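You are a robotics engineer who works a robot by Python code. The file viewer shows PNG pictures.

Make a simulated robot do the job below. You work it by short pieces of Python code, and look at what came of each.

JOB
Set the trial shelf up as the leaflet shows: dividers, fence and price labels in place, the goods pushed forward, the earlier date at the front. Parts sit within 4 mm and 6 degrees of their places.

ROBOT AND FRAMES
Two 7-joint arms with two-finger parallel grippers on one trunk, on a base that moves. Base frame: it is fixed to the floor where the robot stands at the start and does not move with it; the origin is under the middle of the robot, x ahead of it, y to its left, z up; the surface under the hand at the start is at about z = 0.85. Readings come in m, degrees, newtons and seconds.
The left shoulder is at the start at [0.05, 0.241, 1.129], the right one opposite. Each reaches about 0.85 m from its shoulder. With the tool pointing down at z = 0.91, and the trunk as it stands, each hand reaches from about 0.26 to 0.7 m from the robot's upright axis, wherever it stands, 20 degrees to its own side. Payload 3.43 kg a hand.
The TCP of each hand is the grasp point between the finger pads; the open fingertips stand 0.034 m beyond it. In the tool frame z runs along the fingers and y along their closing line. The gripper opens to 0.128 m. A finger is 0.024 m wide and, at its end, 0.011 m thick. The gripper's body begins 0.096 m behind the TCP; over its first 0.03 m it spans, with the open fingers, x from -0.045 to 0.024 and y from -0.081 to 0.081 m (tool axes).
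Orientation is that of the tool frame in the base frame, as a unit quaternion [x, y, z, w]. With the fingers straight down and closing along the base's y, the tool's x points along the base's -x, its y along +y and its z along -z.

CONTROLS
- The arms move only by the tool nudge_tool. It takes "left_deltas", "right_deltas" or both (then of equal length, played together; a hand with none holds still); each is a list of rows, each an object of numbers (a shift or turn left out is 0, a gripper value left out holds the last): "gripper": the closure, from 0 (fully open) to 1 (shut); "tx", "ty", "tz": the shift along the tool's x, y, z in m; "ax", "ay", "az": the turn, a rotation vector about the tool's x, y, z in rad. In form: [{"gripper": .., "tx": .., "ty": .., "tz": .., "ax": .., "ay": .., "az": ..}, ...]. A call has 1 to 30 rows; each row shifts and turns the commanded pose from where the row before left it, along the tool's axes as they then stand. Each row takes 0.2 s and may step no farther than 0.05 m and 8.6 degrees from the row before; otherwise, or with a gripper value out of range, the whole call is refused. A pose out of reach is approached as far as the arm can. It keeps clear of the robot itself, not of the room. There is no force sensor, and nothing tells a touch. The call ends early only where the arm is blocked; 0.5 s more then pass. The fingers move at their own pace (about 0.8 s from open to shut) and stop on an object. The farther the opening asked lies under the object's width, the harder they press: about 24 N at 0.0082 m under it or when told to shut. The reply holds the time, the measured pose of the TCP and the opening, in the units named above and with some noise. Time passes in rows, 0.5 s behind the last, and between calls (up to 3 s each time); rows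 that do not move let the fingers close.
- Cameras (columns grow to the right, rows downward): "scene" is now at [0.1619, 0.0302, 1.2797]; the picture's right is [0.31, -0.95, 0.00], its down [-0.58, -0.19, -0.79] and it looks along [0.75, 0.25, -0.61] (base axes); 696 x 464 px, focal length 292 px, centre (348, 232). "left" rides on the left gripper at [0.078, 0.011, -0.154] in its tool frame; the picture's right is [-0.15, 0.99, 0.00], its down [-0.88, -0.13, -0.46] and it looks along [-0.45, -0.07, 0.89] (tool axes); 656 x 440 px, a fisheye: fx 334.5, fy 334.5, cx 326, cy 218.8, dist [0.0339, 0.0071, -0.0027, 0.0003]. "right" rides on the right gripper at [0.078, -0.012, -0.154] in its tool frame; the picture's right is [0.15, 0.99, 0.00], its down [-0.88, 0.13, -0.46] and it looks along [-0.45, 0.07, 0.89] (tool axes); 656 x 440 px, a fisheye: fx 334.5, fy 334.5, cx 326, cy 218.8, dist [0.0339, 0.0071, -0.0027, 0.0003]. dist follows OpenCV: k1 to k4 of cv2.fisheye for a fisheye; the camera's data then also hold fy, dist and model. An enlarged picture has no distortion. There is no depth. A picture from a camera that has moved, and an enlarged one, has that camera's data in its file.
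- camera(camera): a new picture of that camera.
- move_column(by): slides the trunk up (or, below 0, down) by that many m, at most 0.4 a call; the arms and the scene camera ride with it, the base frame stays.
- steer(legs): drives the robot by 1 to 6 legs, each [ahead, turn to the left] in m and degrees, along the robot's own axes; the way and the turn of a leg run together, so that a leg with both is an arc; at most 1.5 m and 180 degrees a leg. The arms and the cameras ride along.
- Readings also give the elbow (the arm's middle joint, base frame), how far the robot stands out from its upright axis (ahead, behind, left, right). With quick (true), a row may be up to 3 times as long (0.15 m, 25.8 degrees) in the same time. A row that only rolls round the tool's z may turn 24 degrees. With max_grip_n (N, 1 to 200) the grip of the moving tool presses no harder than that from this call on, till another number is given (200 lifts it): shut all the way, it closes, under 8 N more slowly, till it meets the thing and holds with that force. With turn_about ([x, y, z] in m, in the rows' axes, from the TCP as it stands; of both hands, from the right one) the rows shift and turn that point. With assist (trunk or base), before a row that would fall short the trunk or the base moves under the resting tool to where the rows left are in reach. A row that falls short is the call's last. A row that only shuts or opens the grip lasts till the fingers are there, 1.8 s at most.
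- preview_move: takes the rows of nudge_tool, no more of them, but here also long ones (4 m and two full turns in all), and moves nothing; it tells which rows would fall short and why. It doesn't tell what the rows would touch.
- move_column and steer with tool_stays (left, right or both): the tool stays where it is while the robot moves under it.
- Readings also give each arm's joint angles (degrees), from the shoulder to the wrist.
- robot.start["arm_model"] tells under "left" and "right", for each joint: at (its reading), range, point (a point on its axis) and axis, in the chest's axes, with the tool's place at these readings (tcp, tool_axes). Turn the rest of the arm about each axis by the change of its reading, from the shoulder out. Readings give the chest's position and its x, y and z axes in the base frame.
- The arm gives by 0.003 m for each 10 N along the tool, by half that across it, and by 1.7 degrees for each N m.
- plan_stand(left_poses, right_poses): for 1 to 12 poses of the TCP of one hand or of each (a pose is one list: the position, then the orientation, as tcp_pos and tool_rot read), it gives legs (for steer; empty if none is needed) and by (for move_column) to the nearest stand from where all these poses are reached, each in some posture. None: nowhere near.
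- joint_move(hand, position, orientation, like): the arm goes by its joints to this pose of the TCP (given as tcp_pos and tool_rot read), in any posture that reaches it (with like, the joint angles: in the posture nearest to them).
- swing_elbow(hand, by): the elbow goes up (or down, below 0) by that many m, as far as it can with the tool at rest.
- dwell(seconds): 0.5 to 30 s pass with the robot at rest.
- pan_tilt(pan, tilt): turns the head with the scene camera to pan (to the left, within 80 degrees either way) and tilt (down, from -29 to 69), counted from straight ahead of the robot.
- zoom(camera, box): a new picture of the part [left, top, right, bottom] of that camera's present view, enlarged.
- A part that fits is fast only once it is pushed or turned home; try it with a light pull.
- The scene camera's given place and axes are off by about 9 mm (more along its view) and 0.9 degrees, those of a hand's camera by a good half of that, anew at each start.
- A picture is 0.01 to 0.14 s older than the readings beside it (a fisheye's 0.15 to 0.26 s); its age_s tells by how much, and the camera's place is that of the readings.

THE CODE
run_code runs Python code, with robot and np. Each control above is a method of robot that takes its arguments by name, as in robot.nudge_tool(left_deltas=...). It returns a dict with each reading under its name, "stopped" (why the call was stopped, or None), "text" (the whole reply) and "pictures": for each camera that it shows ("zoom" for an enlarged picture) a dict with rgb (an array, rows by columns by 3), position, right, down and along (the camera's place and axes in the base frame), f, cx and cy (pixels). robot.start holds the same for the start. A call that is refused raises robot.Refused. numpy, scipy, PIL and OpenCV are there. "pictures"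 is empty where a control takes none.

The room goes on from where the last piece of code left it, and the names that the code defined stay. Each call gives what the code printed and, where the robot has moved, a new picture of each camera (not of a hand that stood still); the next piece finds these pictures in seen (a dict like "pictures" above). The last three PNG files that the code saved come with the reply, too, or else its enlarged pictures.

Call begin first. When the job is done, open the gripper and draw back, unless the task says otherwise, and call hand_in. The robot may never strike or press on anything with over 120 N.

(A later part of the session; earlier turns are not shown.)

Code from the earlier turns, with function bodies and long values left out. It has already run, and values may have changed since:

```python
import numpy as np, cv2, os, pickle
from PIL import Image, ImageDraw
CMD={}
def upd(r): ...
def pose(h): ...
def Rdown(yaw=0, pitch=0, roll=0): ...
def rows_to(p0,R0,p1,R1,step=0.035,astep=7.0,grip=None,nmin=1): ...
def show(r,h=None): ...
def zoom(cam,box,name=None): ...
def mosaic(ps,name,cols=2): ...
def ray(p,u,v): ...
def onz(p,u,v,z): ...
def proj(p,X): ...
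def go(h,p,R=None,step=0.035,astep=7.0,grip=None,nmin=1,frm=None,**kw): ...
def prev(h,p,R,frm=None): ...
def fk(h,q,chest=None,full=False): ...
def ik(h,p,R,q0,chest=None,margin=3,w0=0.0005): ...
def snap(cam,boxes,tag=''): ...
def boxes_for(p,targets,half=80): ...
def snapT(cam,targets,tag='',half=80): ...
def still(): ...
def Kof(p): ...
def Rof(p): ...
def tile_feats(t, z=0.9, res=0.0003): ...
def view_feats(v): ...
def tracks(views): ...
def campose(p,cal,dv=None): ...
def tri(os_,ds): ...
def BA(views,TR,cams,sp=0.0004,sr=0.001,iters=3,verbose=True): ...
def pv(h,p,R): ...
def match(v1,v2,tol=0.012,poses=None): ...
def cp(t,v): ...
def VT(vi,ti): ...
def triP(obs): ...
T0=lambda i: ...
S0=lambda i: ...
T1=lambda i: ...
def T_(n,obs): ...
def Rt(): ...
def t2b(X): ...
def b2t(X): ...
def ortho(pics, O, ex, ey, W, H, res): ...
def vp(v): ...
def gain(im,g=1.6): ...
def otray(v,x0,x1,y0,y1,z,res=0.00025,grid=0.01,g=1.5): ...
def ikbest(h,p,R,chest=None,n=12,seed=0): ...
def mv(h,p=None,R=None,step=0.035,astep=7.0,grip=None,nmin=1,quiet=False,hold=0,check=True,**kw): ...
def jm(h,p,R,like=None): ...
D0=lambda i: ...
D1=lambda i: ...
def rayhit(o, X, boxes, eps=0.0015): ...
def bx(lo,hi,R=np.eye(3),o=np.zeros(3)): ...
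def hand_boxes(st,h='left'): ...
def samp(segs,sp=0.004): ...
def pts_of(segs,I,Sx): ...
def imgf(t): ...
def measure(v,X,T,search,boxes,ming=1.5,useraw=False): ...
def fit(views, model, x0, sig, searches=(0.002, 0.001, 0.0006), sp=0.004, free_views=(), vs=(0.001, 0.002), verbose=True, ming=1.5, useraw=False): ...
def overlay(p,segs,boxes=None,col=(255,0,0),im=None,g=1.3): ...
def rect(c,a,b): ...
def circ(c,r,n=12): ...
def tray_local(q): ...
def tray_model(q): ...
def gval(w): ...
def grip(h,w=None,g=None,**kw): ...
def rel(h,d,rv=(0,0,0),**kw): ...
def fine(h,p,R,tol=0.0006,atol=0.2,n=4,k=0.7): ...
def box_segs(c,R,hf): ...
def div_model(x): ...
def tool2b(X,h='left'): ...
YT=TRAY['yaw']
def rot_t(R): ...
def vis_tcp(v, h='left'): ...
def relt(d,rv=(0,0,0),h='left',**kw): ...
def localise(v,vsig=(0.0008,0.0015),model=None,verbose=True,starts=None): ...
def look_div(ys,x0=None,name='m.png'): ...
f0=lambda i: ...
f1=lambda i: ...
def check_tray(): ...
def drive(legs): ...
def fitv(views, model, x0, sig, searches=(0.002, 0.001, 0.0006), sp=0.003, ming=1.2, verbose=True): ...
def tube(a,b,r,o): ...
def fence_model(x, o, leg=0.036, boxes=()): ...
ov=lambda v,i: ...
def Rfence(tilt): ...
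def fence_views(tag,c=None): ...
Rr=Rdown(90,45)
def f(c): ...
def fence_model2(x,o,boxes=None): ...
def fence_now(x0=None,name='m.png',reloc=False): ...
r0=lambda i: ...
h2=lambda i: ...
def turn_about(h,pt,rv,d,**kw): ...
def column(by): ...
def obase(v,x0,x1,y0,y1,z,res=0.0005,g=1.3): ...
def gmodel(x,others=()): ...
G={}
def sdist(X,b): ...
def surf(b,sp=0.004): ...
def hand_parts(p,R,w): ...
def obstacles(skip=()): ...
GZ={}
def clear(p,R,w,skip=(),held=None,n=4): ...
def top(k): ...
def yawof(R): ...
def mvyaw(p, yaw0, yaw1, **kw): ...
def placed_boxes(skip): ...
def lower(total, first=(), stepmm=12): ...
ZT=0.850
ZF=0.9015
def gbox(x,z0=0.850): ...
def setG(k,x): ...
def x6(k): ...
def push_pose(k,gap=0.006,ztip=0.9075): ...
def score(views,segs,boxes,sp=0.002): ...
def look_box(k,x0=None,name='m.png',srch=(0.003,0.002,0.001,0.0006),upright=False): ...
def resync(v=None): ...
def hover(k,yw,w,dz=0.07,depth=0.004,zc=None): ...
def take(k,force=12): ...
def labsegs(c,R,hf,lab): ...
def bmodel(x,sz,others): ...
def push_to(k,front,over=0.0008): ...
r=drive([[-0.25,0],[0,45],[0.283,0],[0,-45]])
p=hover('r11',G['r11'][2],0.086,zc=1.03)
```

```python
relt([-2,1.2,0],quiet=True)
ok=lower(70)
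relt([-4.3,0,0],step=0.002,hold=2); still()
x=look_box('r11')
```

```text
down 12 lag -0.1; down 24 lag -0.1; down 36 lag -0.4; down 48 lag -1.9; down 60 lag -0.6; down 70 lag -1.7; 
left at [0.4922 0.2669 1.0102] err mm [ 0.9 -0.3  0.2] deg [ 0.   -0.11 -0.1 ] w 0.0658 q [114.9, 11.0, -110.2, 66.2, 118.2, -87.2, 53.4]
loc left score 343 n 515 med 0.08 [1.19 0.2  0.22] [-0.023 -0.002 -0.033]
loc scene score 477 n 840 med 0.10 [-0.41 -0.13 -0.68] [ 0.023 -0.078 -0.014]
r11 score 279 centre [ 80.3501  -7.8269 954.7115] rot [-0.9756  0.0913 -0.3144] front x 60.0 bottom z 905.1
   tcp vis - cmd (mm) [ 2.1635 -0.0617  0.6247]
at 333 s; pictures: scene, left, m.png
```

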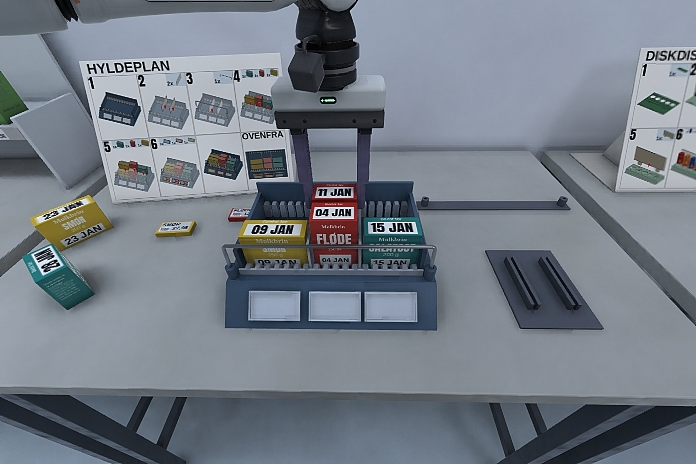

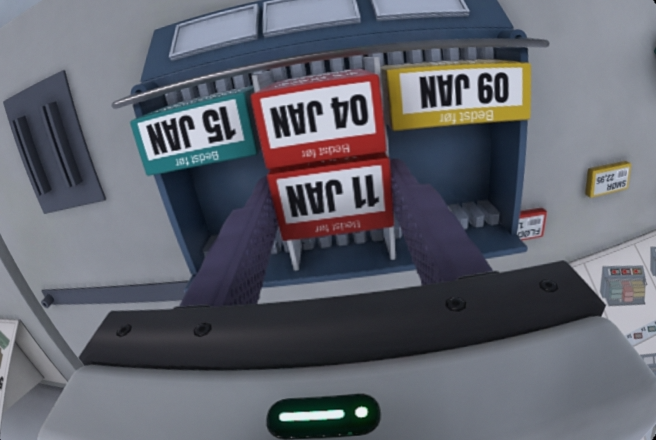

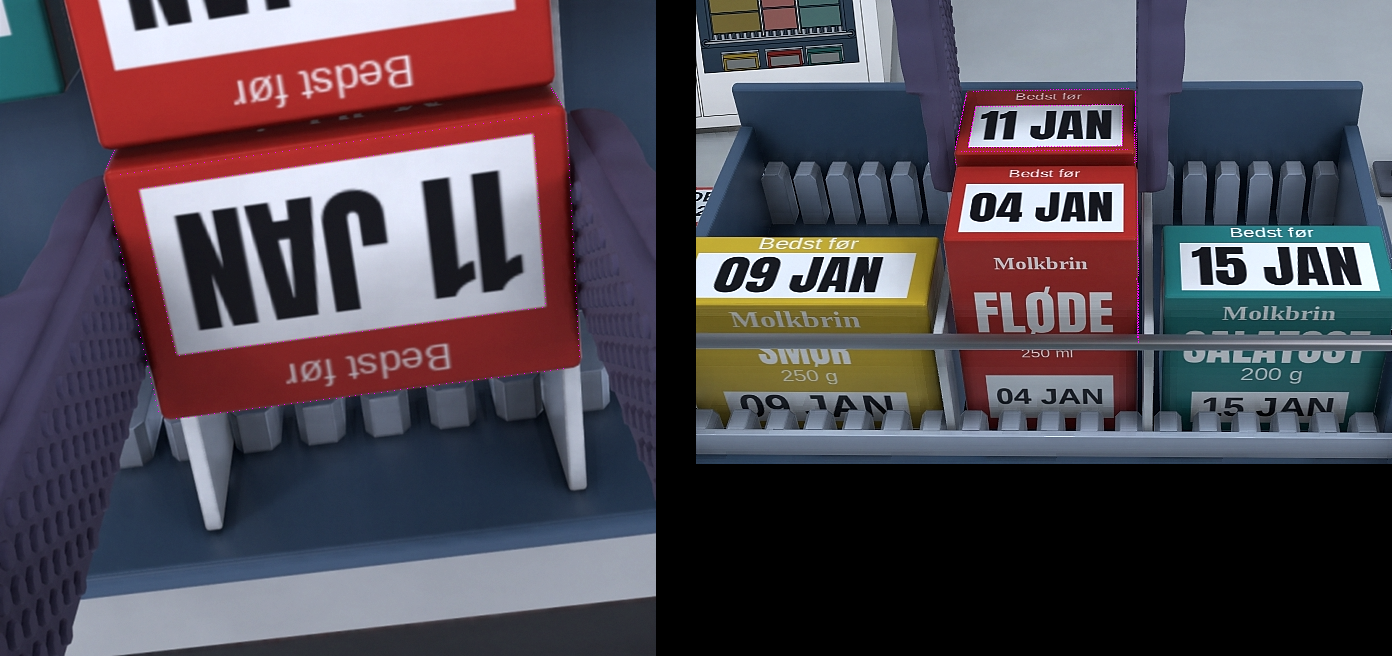

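```python
relt([-2.1,0.2,-2],step=0.002,quiet=True)
lower(3.0,stepmm=1.5)
grip('left',0.080)
relt([0,0,60],step=0.015,hold=2); still()
G['r11'][:3]=np.r_[t2b([0.0785,-0.0077,0])[:2],YT]; GZ['r11']=ZF
x=look_box('r11',x6('r11'),upright=True,name='r.png'); setG('r11',x)
yw=G['g28'][2]-90
mv('left',[0.46,0.45,1.07],Rdown(30))
mv('left',[0.40,0.69,1.04],Rdown(yw))
p=hover('g28',yw,0.062,zc=0.995)
print(clear(p,CMD['left'][1],0.062,skip=['g28']))
mv('left',p,step=0.015,hold=1)
```

```text
down 2 lag 1.1; down 3 lag 0.3; 
width 0.0798 None
left at [0.4893 0.2675 1.0675] err mm [0.1 0.3 2.5] deg [ 0.01 -0.23  0.02] w 0.0798 q [119.0, 9.5, -107.7, 60.8, 120.6, -93.9, 51.2]
loc left score 452 n 661 med 0.07 [-0.96 -0.07  1.  ] [-0.017  0.017 -0.015]
loc scene score 495 n 864 med 0.10 [-0.54  0.07 -0.68] [-0.003 -0.087 -0.032]
r11 score 297 centre [ 79.4132  -6.7355 950.0169] rot [-0.0259 -0.0045  0.009 ] front x 59.1 bottom z 900.4
   tcp vis - cmd (mm) [-0.9343  0.0484  3.1745]
left at [0.4598 0.4501 1.071 ] err mm [-0.2  0.1  1. ] deg [ 0.14 -0.08 -0.34] w 0.0798 q [128.0, 37.1, -116.7, 80.6, 119.1, -93.4, 66.8]
left at [0.4004 0.6879 1.0398] err mm [ 0.4 -2.1 -0.2] deg [ 0.01 -0.26 -0.18] w 0.0798 q [135.1, 66.5, -124.7, 80.5, 105.1, -100.0, 65.4]
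left at [0.3929 0.7112 0.9958] err mm [ 1.5 -0.3  0.8] deg [ 0.    0.   -0.18] w 0.0617 q [130.8, 71.6, -124.6, 82.6, 101.3, -96.1, 63.2]
width 0.0618 None
fit: [(61, 0.11)]
seen offset [ 0.4365 -0.5993 -0.2684]
[(42.9, 'tip+1', 'table'), (42.9, 'tip-1', 'table'), (81.9, 'fing+1', 'table'), (81.9, 'fing-1', 'table')]
left at [0.3938 0.712  0.927 ] err mm [2.4 0.5 0.1] deg [ 0.05  0.15 -0.18] w 0.0618 q [120.6, 73.9, -122.3, 85.0, 98.4, -88.1, 63.9]
at 344 s; pictures: scene, left, r.png, m.png
```

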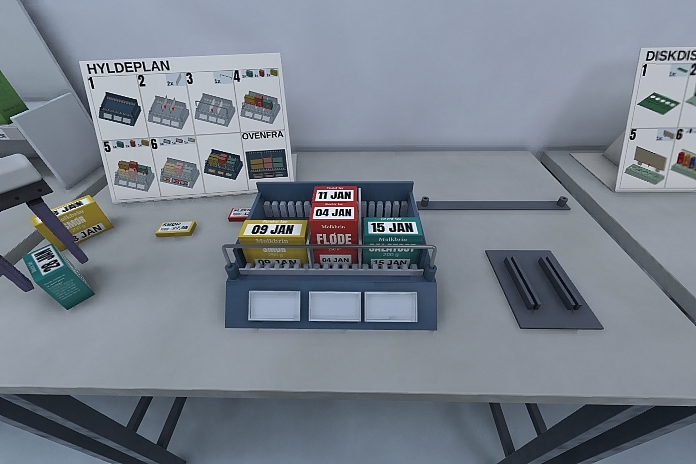

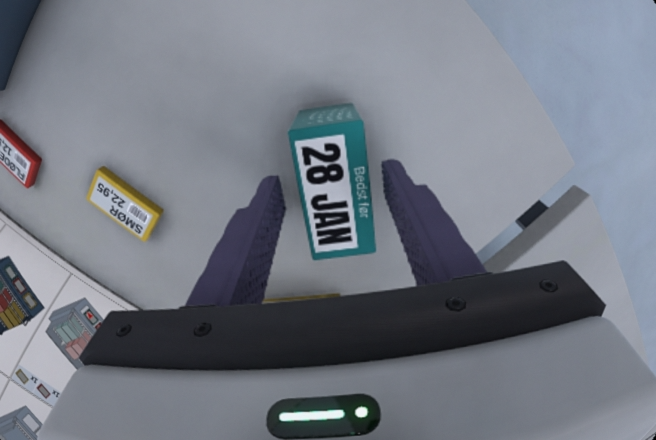

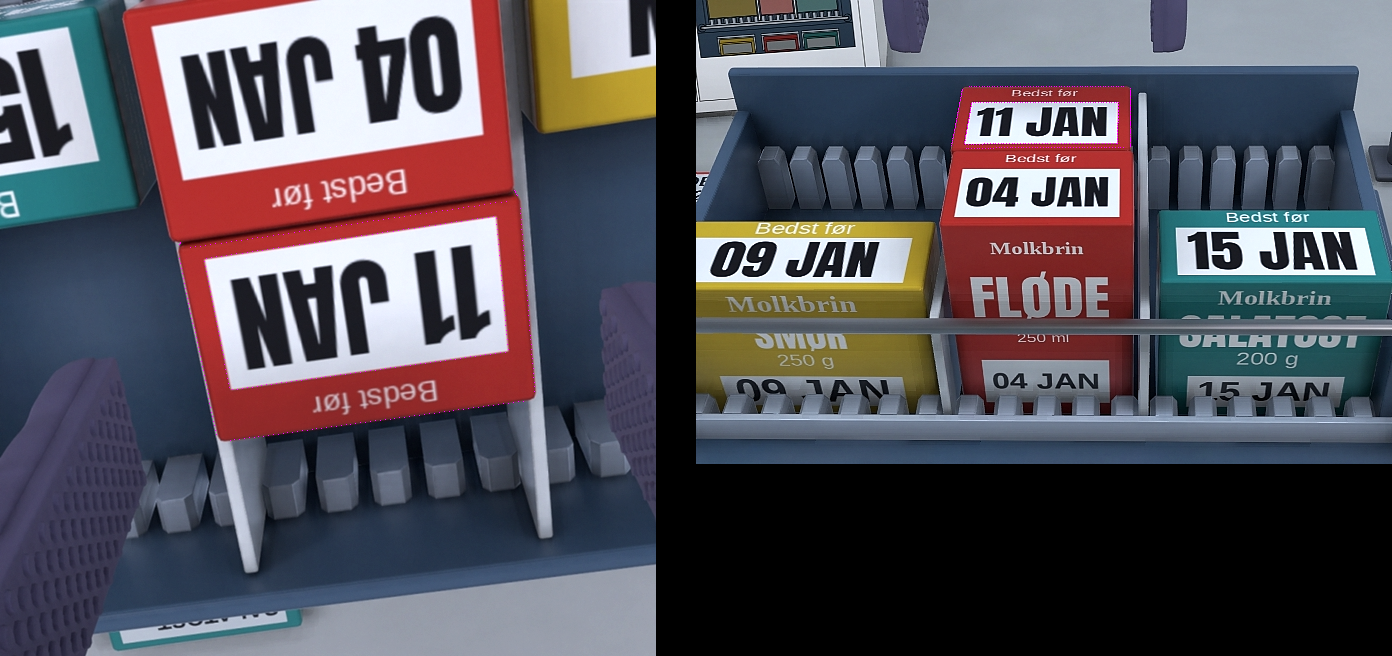

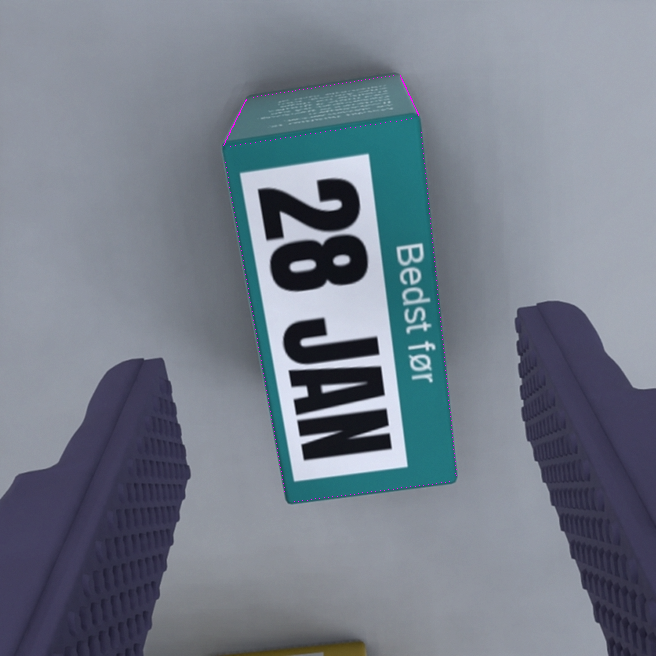

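```python
CMD['left']=(CMD['left'][0]+[0.001,0,0.0007],CMD['left'][1])
take('g28')
mv('left',CMD['left'][0]+[0,0,0.02],step=0.007)
mv('left',[0.39,0.68,1.05],step=0.025)
mvyaw([0.42,0.45,1.095],yw,YT-90,step=0.025)
drive([[0.09,0]])
mv('left',t2b([0.097,-0.0902,1.095]),Rdown(YT-90),step=0.025)
mv('left',t2b([0.097,-0.0902,1.085]),hold=3); still()
x=look_box('g28')
```

```text
width 0.0397 None
in hand [ 1.6151  0.     40.5527]
left at [0.3932 0.7107 0.9468] err mm [ 0.8 -0.8 -0.8] deg [-0.05  0.1  -0.03] w 0.0397 q [122.1, 73.8, -120.8, 84.6, 98.5, -91.2, 63.9]
left at [0.3905 0.681  1.0494] err mm [ 0.5  1.  -0.6] deg [-0.05  0.1  -0.03] w 0.0397 q [131.1, 68.9, -115.6, 83.5, 102.5, -104.7, 68.4]
left at [0.4049 0.5642 1.07  ] err mm [-0.1 -0.8 -2.5] deg [ 0.11 -0.02 -0.2 ] w 0.0397 q [127.2, 58.6, -108.5, 90.6, 108.9, -103.6, 15.5]
left at [0.4204 0.4502 1.0954] err mm [0.4 0.2 0.4] deg [-0.08 -0.08 -0.24] w 0.0397 q [122.7, 43.8, -99.9, 88.5, 113.2, -103.4, -41.4]
None time_s: 354.4 [0.0411, 0.2011, 0.1] [0.0423, 0.2031, 1.1278]
left at [0.5114 0.1851 1.0964] err mm [-1.5  0.6  1.4] deg [-0.08 -0.08 -0.08] w 0.0397 q [119.9, 3.2, -96.2, 66.3, 119.0, -98.0, -23.2]
left at [0.511  0.1861 1.0877] err mm [-1.9  1.6  2.7] deg [-0.08  0.08 -0.08] w 0.0397 q [119.0, 3.7, -96.4, 67.6, 118.4, -97.0, -22.6]
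loc left score 214 n 397 med 0.09 [-0.83 -1.52 -1.1 ] [ 0.076  0.008 -0.039]
loc scene score 511 n 747 med 0.07 [ 0.12 -0.08 -0.26] [0.016 0.003 0.002]
g28 score 258 centre [  94.132   -87.9265 1049.5086] rot [-0.0886 -0.056  -0.5958] front x 74.4 bottom z 1013.1
   tcp vis - cmd (mm) [-2.8412  0.3328  1.6046]
at 359 s; pictures: scene, right, left, m.png
```

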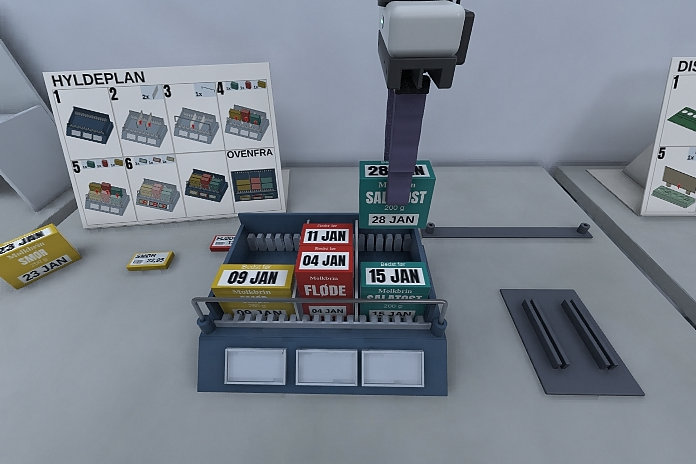

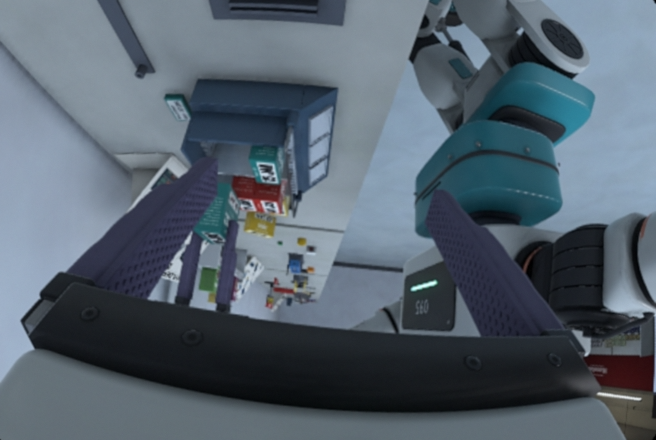

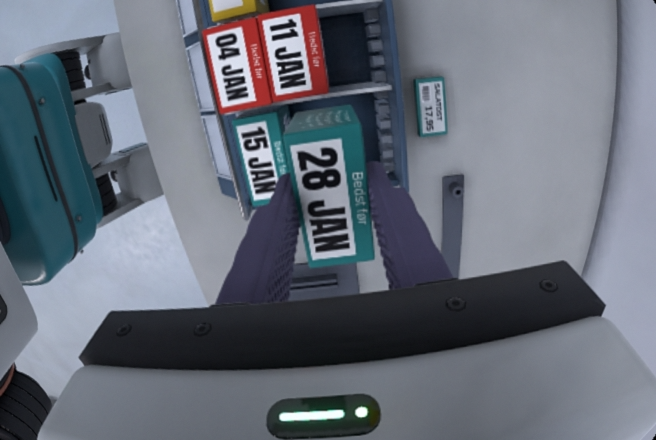

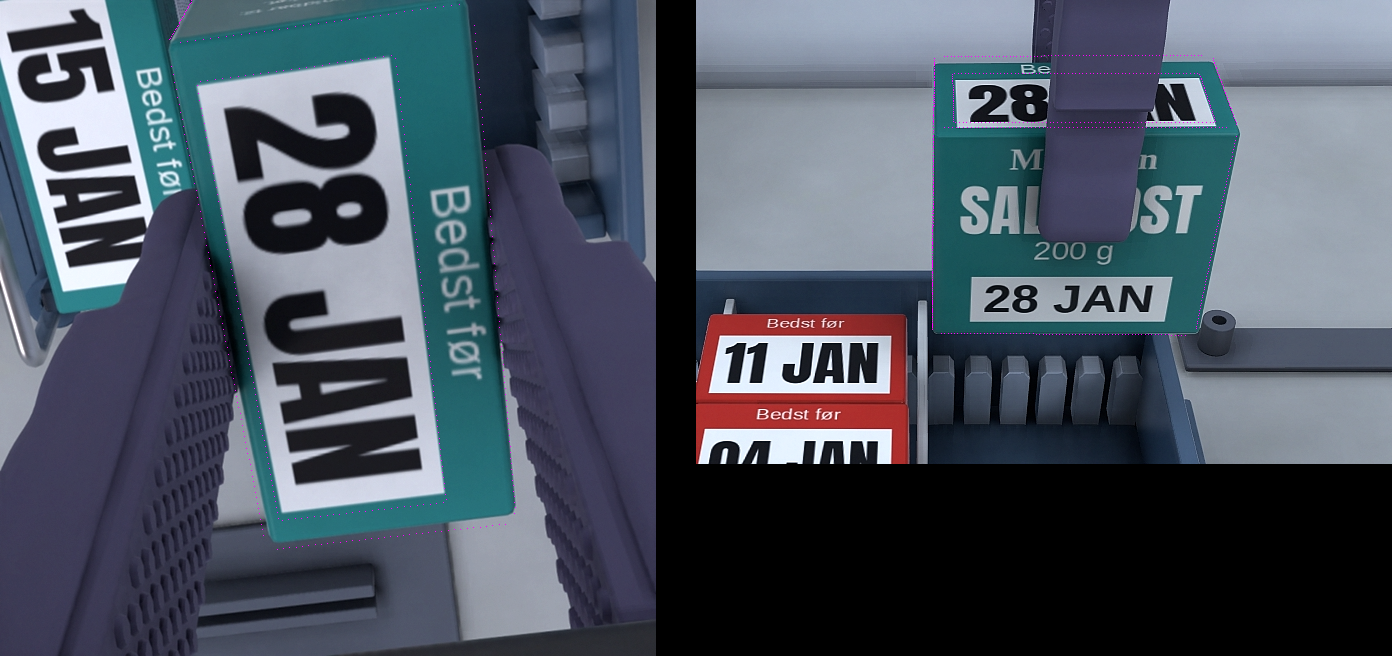

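```python
relt([2.5,-2.0,-4],quiet=True)
relt([0,0,-36],step=0.008,hold=3); still()
x=look_box('g28')
```

```text
left at [0.5136 0.1831 1.0468] err mm [-2.   0.5  1.8] deg [-0.08 -0.08 -0.08] w 0.0397 q [116.0, 4.5, -98.8, 71.4, 116.5, -92.3, -21.2]
loc left score 193 n 297 med 0.08 [-0.26 -0.54 -0.05] [-0.074 -0.246  0.096]
loc scene score 507 n 710 med 0.06 [-0.05  0.04 -0.27] [ 0.002 -0.017 -0.014]
g28 score 288 centre [  97.2746  -89.7964 1006.8705] rot [0.0132 0.0469 0.1168] front x 77.5 bottom z 970.4
   tcp vis - cmd (mm) [-1.4051 -0.3754  1.8415]
at 362 s; pictures: scene, left, m.png
```

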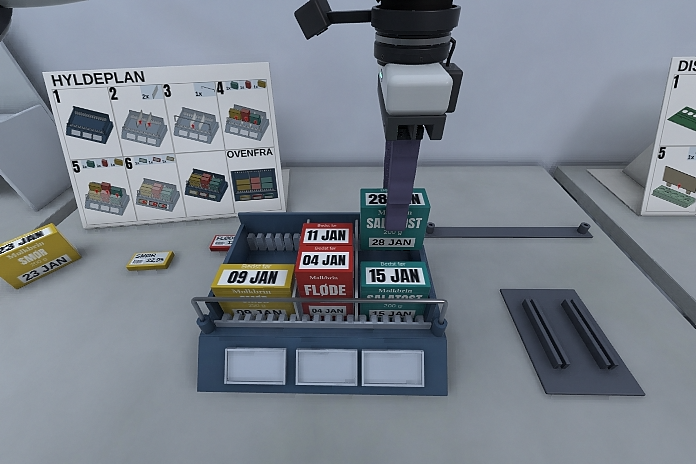

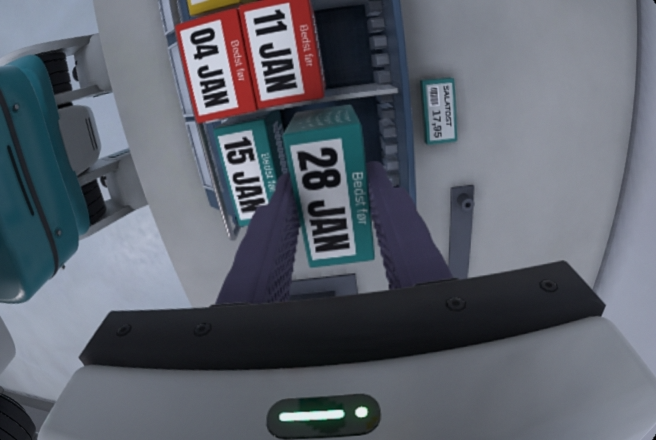

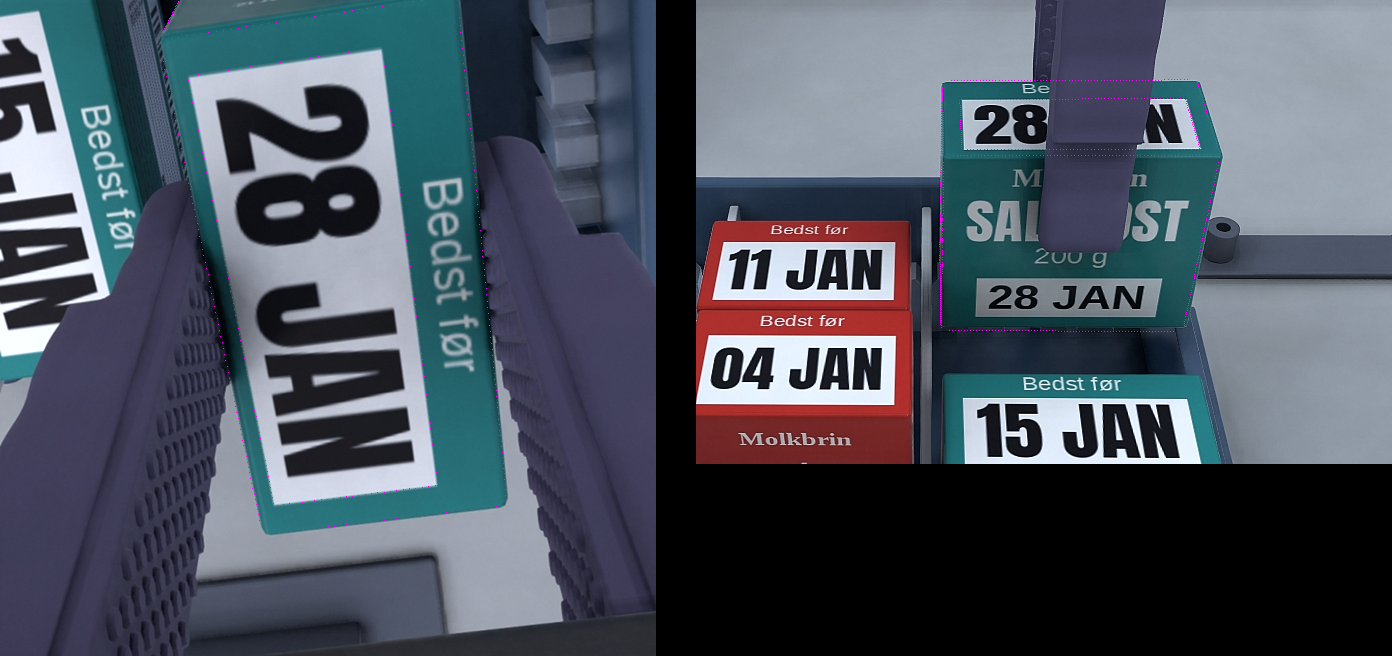

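```python
CMD['left']=(CMD['left'][0]+[-0.0016,0,0.0018],CMD['left'][1])
relt([0,-0.3,0],quiet=True)
ok=lower(66); ok=ok and lower(4.5,stepmm=1.5)
G['g28'][:3]=np.r_[t2b([0.0973,-0.0901,0])[:2],YT]; GZ['g28']=ZF
relt([0,0,0.7],quiet=True)
grip('left',0.0455)
relt([0,0,62],step=0.012)
grip('left',g=0.0)
pp=push_pose('g28',gap=0.0045)
mv('left',np.r_[pp[:2],CMD['left'][0][2]],hold=2); still()
x=look_box('g28',x6('g28'),upright=True); setG('g28',x)
pp=push_pose('g28',gap=0.0045); print(clear(pp,CMD['left'][1],0.128,n=6))
```

```text
down 12 lag 0.4; down 24 lag -0.7; down 36 lag 0.2; down 48 lag 0.2; down 60 lag 0.1; down 66 lag 0.5; 
down 2 lag -1.0; down 3 lag -0.6; down 4 lag 0.8; 
width 0.0457 None
left at [0.5142 0.1835 1.0381] err mm [ 0.2  1.2 -0.9] deg [ 0.17 -0.16 -0.16] w 0.0457 q [114.9, 4.6, -98.8, 72.2, 115.5, -91.7, -20.6]
width 0.128 None
left at [0.4728 0.1837 1.0377] err mm [-1.2  1.6 -1.3] deg [ 0.17 -0.16 -0.08] w 0.128 q [117.3, 7.5, -98.2, 82.6, 117.2, -89.5, -13.6]
loc left score 276 n 358 med 0.06 [-0.35 -1.62 -0.14] [-0.007  0.017 -0.027]
loc scene score 508 n 708 med 0.06 [-0.38  0.09 -0.22] [-0.006 -0.051 -0.021]
g28 score 343 centre [ 97.8098 -90.1188 937.234 ] rot [ 0.0201  0.0642 -0.0838] front x 78.1 bottom z 900.8
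   tcp vis - cmd (mm) [-1.5736  0.0783 -1.5332]
[(1.5, 'fing-1', 'bar'), (5.0, 'fing+1', 'g28'), (5.0, 'tip+1', 'g28'), (6.0, 'tip+1', 'plat'), (6.0, 'tip-1', 'plat'), (8.0, 'tip+1', 'bt')]
at 374 s; pictures: scene, left, m.png
```

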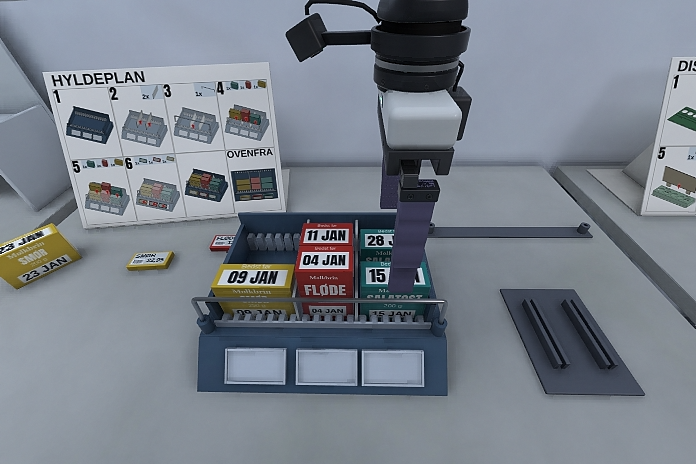

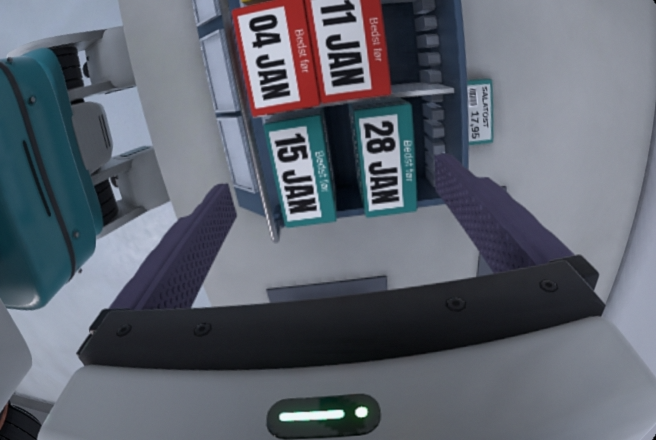

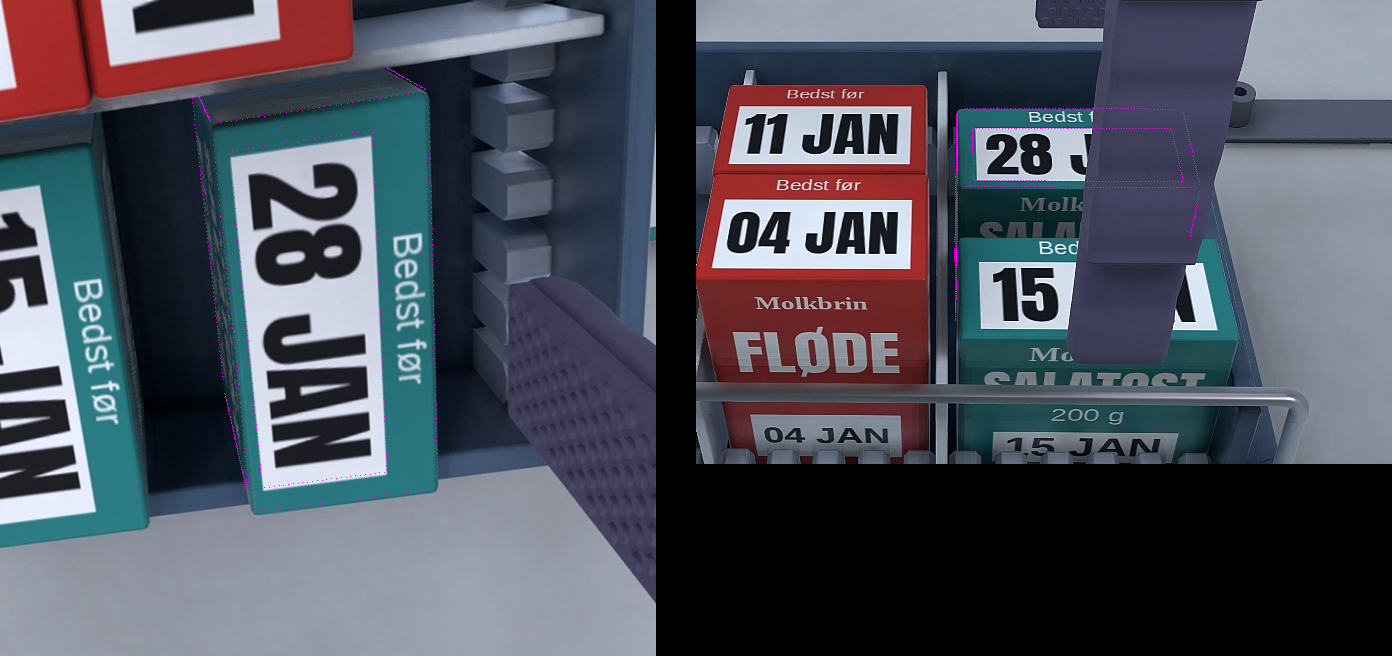

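```python
CMD['left']=(CMD['left'][0]+[-0.0012,0.0006,-0.0012],CMD['left'][1])
mv('left',np.r_[pp[:2],1.03])
ok=lower((1.03-pp[2])*1000)
if ok: x=push_to('g28',0.016+0.0402,over=0.001)
```

```text
left at [0.4752 0.1818 1.03  ] err mm [ 0.7 -0.3  0. ] deg [ 0.16  0.01 -0.16] w 0.128 q [116.5, 7.3, -98.6, 82.7, 116.6, -88.9, -13.5]
down 12 lag 0.1; down 24 lag -0.8; down 36 lag 0.3; down 48 lag -1.0; down 60 lag -0.3; down 72 lag -0.3; down 84 lag 0.3; down 89 lag 0.7; 
left at [0.4535 0.1796 0.9424] err mm [ 2.  -1.   0.9] deg [ 0.17 -0.16 -0.16] w 0.1281 q [110.1, 8.0, -104.0, 93.0, 109.6, -78.7, -6.1]
left at [0.4495 0.1802 0.9418] err mm [ 2.  -0.2  0.3] deg [ 0.17 -0.16 -0.08] w 0.1281 q [110.1, 8.2, -103.9, 93.8, 109.5, -78.5, -5.5]
loc left score 187 n 246 med 0.06 [ 0.   -0.76 -0.26] [-0.005  0.08   0.022]
loc scene score 458 n 617 med 0.06 [ 0.63 -0.26 -0.17] [0.04  0.086 0.007]
g28 score 195 centre [ 77.1008 -89.8087 936.7581] rot [ 0.1373  0.037  -0.0112] front x 57.4 bottom z 900.3
   tcp vis - cmd (mm) [ 1.6961 -0.8597  0.945 ]
at 385 s; pictures: scene, left, m.png
```

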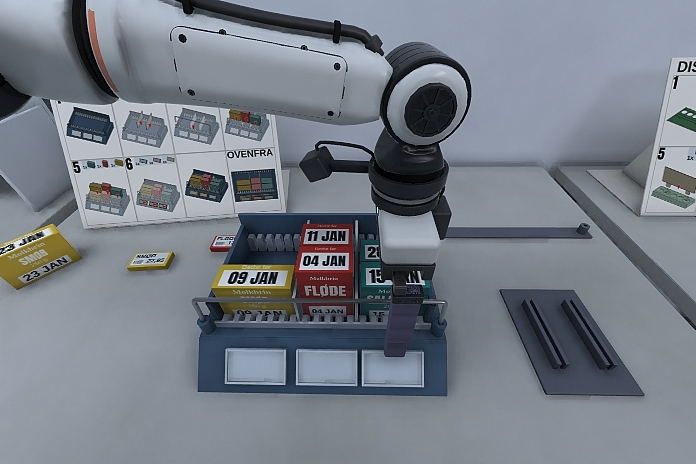

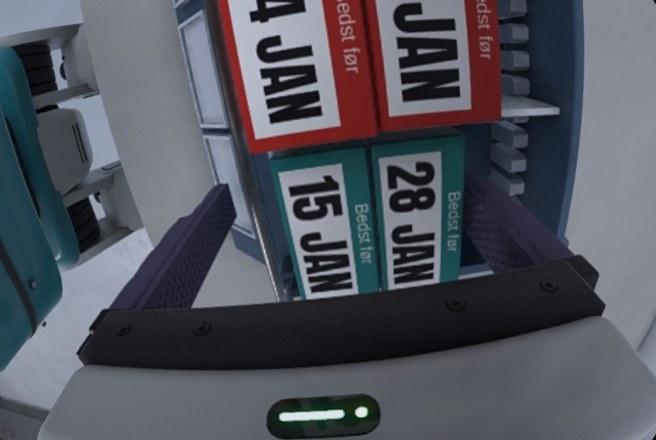

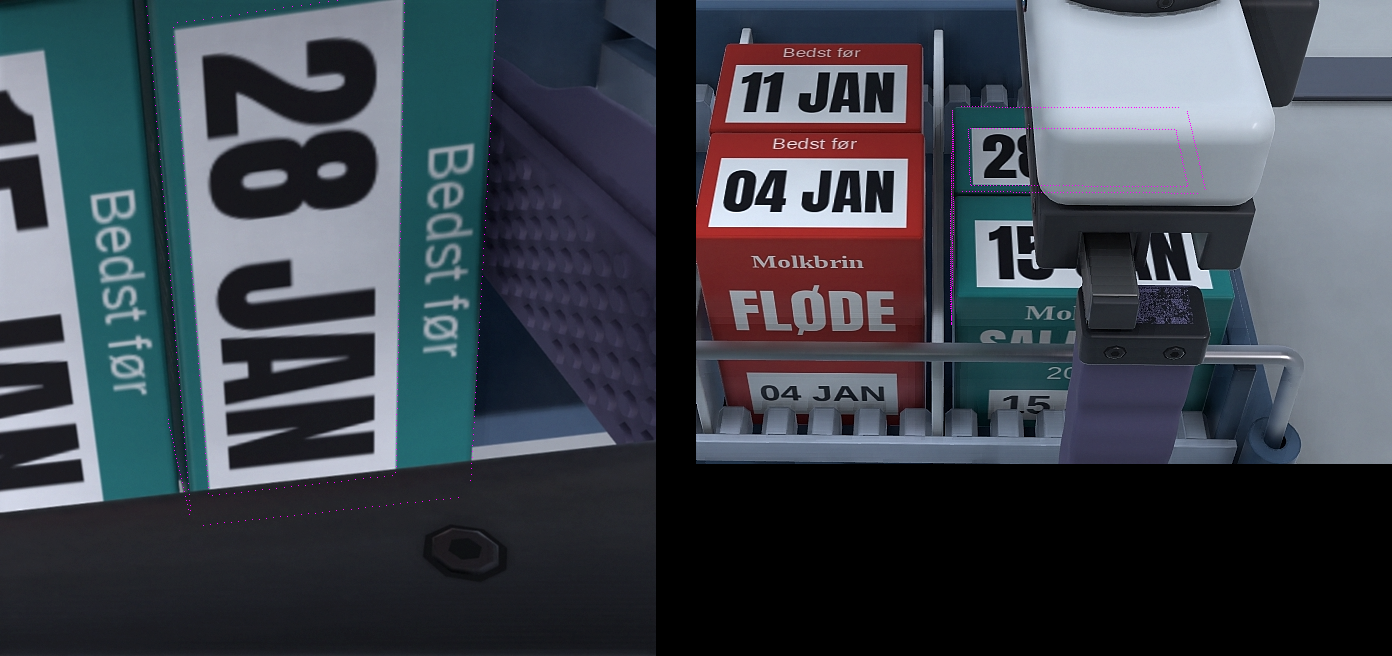

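```python
relt([-4,0,0],step=0.002,quiet=True); relt([-2.6,0,0],step=0.001,hold=1); relt([7,0,0],step=0.003)
relt([0,0,125],step=0.02)
yw=G['y23'][2]-90
mv('left',[0.46,0.50,1.07],Rdown(yw),grip=gval(0.06))
mv('left',[0.47,0.74,1.06],Rdown(yw),hold=3); still()
N0=snap('left',[[380,60,656,330]],'n'); Image.fromarray(N0['tiles'][0]['rgb']).save('m.png')
for z in (0.99,0.923): print(clear(np.r_[G['y23'][:2],z],Rdown(yw),0.06,skip=['y23']))
```

```text
left at [0.4475 0.1803 0.9419] err mm [1.6 0.  0.4] deg [ 0.17 -0.16 -0.08] w 0.1281 q [110.1, 8.3, -103.7, 94.2, 109.3, -78.6, -5.1]
left at [0.4533 0.1807 0.9414] err mm [ 0.4 -0.  -0.1] deg [ 0.08 -0.08 -0.16] w 0.128 q [109.6, 8.1, -103.7, 92.7, 109.2, -79.0, -6.3]
left at [0.4542 0.1821 1.0675] err mm [1.3 1.4 1. ] deg [ 0.08 -0.08 -0.16] w 0.128 q [120.4, 7.9, -95.8, 84.2, 120.0, -92.0, -11.5]
left at [0.4633 0.5016 1.0709] err mm [3.3 1.6 0.9] deg [-0.04 -0.11 -0.04] w 0.0723 q [129.0, 56.7, -107.5, 101.7, 113.6, -101.0, 8.2]
left at [0.4743 0.7409 1.0622] err mm [4.3 0.9 2.2] deg [-0.14 -0.07  0.07] w 0.0601 q [129.2, 70.1, -111.3, 72.9, 97.7, -108.8, -34.2]
[(60.4, 'body', 'leaflet'), (74.4, 'wrist', 'leaflet'), (85.9, 'tip+1', 'leaflet'), (87.5, 'fing+1', 'leaflet')]
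[(39.0, 'tip+1', 'table'), (39.0, 'tip-1', 'table'), (47.5, 'body', 'leaflet'), (60.5, 'wrist', 'leaflet')]
at 395 s; pictures: scene, left, m.png
```

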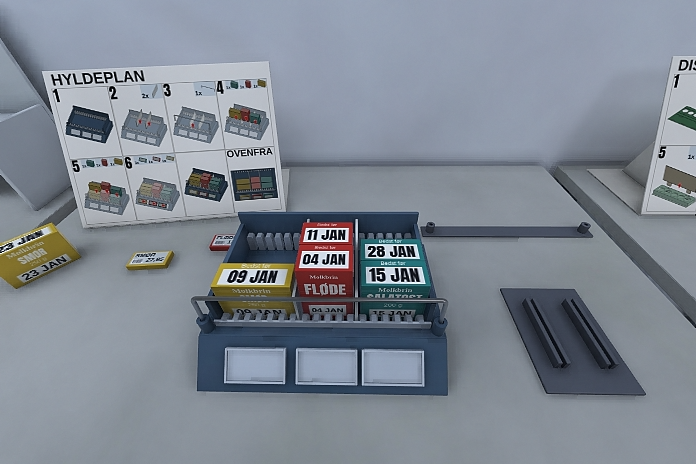

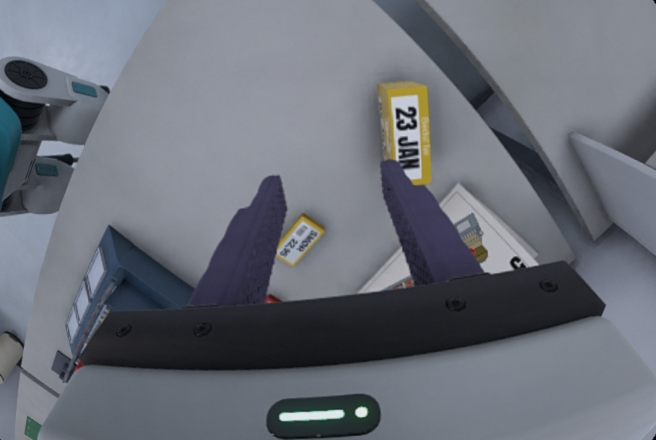

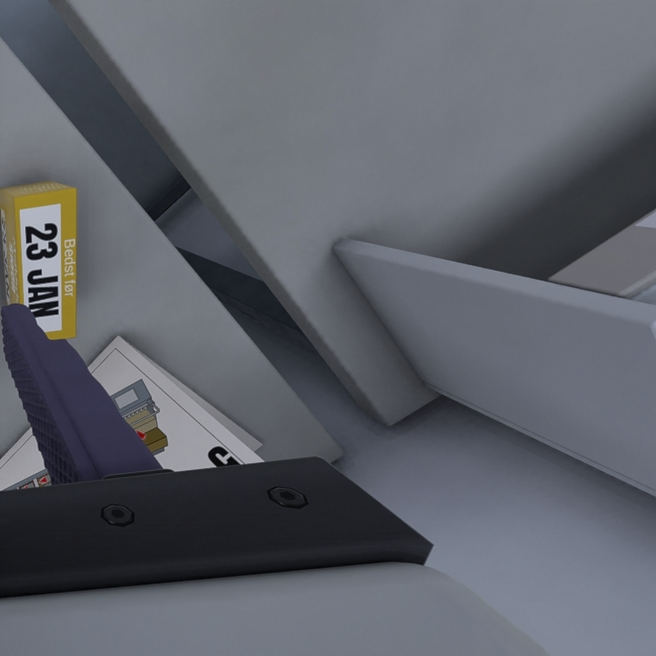

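```python
print(onz(cp(N0['tiles'][0],N0),338,245,ZT))
CMD['left']=(CMD['left'][0]+[0.003,0.001,0.0013],CMD['left'][1])
G['g28'][:2]=t2b([0.076,-0.09,0])[:2]
p=hover('y23',yw,0.06,zc=0.99)
mv('left',p,step=0.015,hold=1)
```

```text
[0.6859 0.9738 0.85  ]
left at [0.5244 0.7983 0.9902] err mm [1.1 0.5 0.2] deg [-0.25 -0.04 -0.04] w 0.0601 q [116.4, 61.7, -115.9, 50.1, 101.0, -96.2, -49.6]
width 0.0601 None
fit: [(69, 0.15)]
seen offset [-0.0448  0.0919 -0.1853]
left at [0.521  0.7958 0.9225] err mm [-2.3 -2.  -0.6] deg [-0.04 -0.11 -0.15] w 0.0601 q [108.8, 65.1, -114.9, 55.5, 100.9, -88.1, -47.4]
at 398 s; pictures: scene, left, m.png
```

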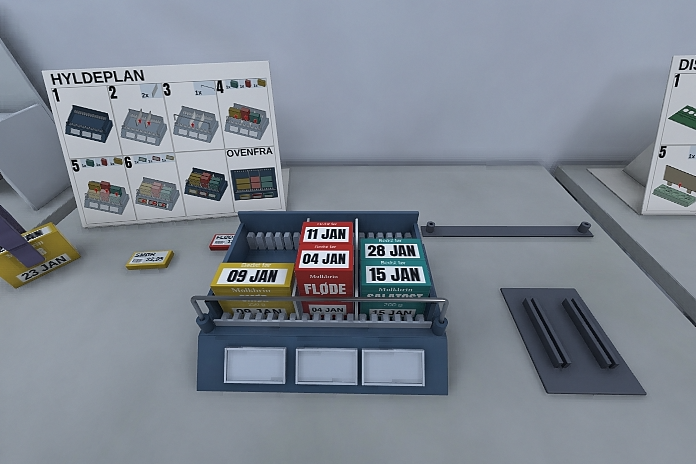

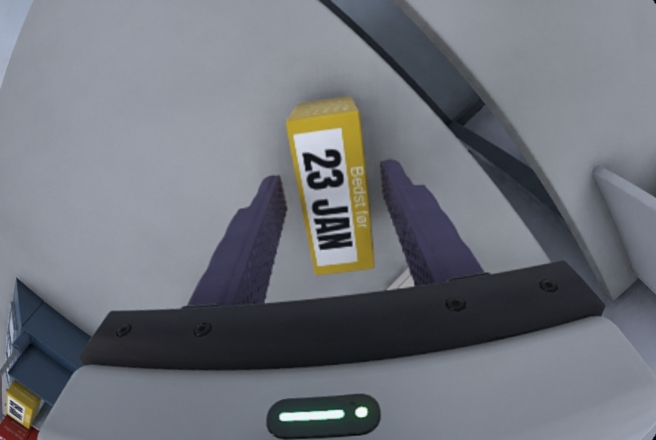

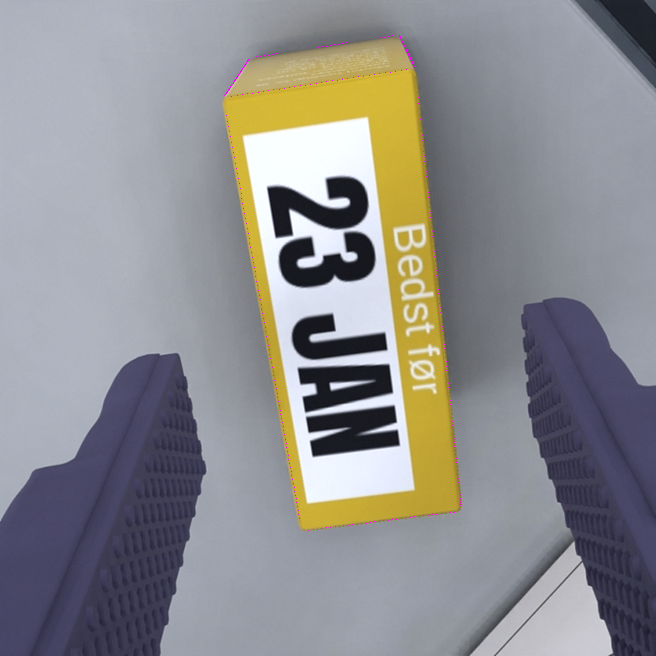

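```python
take('y23')
mv('left',CMD['left'][0]+[0,0,0.02],step=0.007)
mv('left',[0.49,0.74,1.03],step=0.025)
mvyaw([0.49,0.50,1.085],yw,YT-90,step=0.025)
mv('left',t2b([0.0945,0.0827,1.085]),step=0.025,hold=3); still()
x=look_box('y23')
d=np.array([0.0945,0.0827])-b2t(x[:3])[:2]; print(d)
if np.abs(d).max()<0.005:
    relt([d[0]*1000,d[1]*1000,-3],quiet=True)
    relt([0,0,-37],step=0.008,hold=3); still()
    x=look_box('y23')
```

```text
width 0.038 None
in hand [-0.5749  0.     38.1543]
left at [0.5231 0.7979 0.941 ] err mm [-0.2  0.1 -2.1] deg [-0.04 -0.11 -0.15] w 0.038 q [112.4, 64.3, -117.4, 54.5, 101.9, -89.8, -47.9]
left at [0.4897 0.7389 1.0299] err mm [-0.3 -1.1 -0.1] deg [-0.18 -0.18 -0.15] w 0.038 q [124.9, 69.5, -112.0, 72.4, 98.0, -103.9, -34.3]
left at [0.4898 0.5009 1.0838] err mm [-0.2  0.9 -1.2] deg [ 0.    0.   -0.41] w 0.038 q [125.7, 52.4, -103.8, 93.8, 112.5, -103.4, -45.6]
left at [0.497  0.3557 1.0846] err mm [-2.4 -1.2 -0.4] deg [-0.08  0.08 -0.24] w 0.038 q [123.6, 32.8, -101.3, 91.0, 118.1, -97.0, -29.8]
loc left score 176 n 349 med 0.11 [-2.46 -0.76  0.12] [-0.013 -0.199 -0.003]
loc scene score 517 n 748 med 0.07 [ 0.17  0.11 -0.1 ] [-0.013  0.018 -0.024]
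y23 score 323 centre [  91.0561   81.4945 1047.7936] rot [ 0.3511 -1.4918 -0.0433] front x 72.5 bottom z 1013.2
   tcp vis - cmd (mm) [-4.4551 -1.6459 -0.2744]
[0.0034 0.0012]
left at [0.4997 0.3573 1.0438] err mm [-3.1 -1.  -1.2] deg [ 0.    0.   -0.24] w 0.038 q [120.4, 34.0, -103.5, 94.2, 115.1, -92.4, -29.1]
loc left score 184 n 332 med 0.10 [-1.57 -1.61 -0.36] [ 0.075 -0.292 -0.06 ]
loc scene score 499 n 692 med 0.06 [-0.21  0.03 -0.35] [-0.005 -0.042 -0.015]
y23 score 340 centre [  95.7758   82.4702 1007.8794] rot [ 0.2606 -2.4703 -0.0533] front x 77.2 bottom z 973.3
   tcp vis - cmd (mm) [-3.932  -2.3684 -1.6752]
at 409 s; pictures: scene, left, m.png
```

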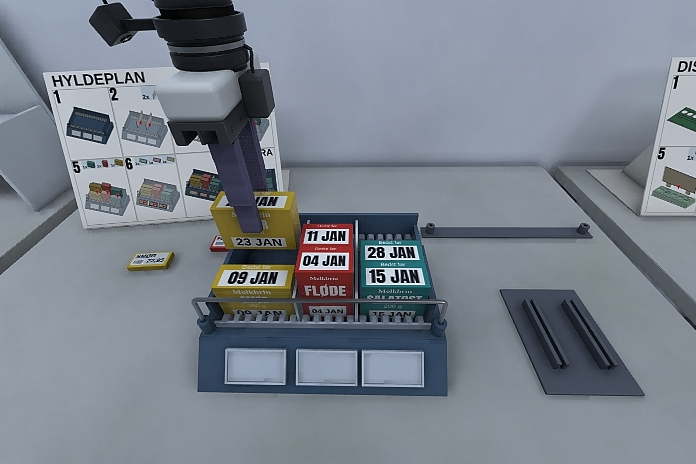

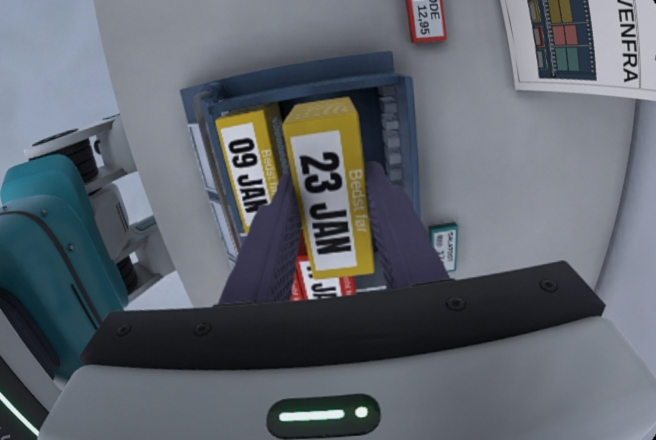

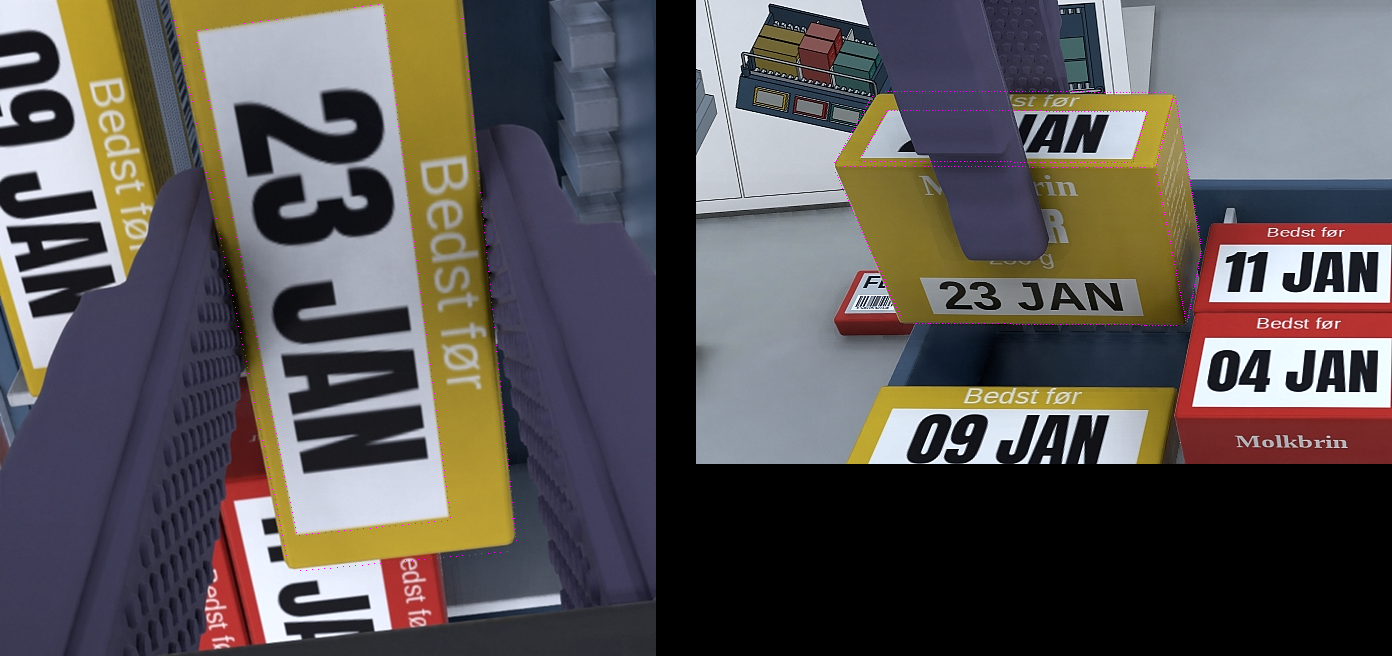

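```python
CMD['left']=(CMD['left'][0]+[-0.003,-0.0013,-0.0012],CMD['left'][1])
relt([0,0.2,0],quiet=True)
ok=lower(67); ok=ok and lower(6,stepmm=1.5)
G['y23'][:3]=np.r_[t2b([0.0947,0.0826,0])[:2],YT]; GZ['y23']=ZF
```

```text
down 12 lag 1.6; down 24 lag 0.4; down 36 lag 1.5; down 48 lag 0.4; down 60 lag -0.2; down 67 lag 0.2; 
down 2 lag 0.7; down 3 lag 0.2; down 4 lag -0.0; down 6 lag 1.4;
at 416 s; pictures: scene, left
```

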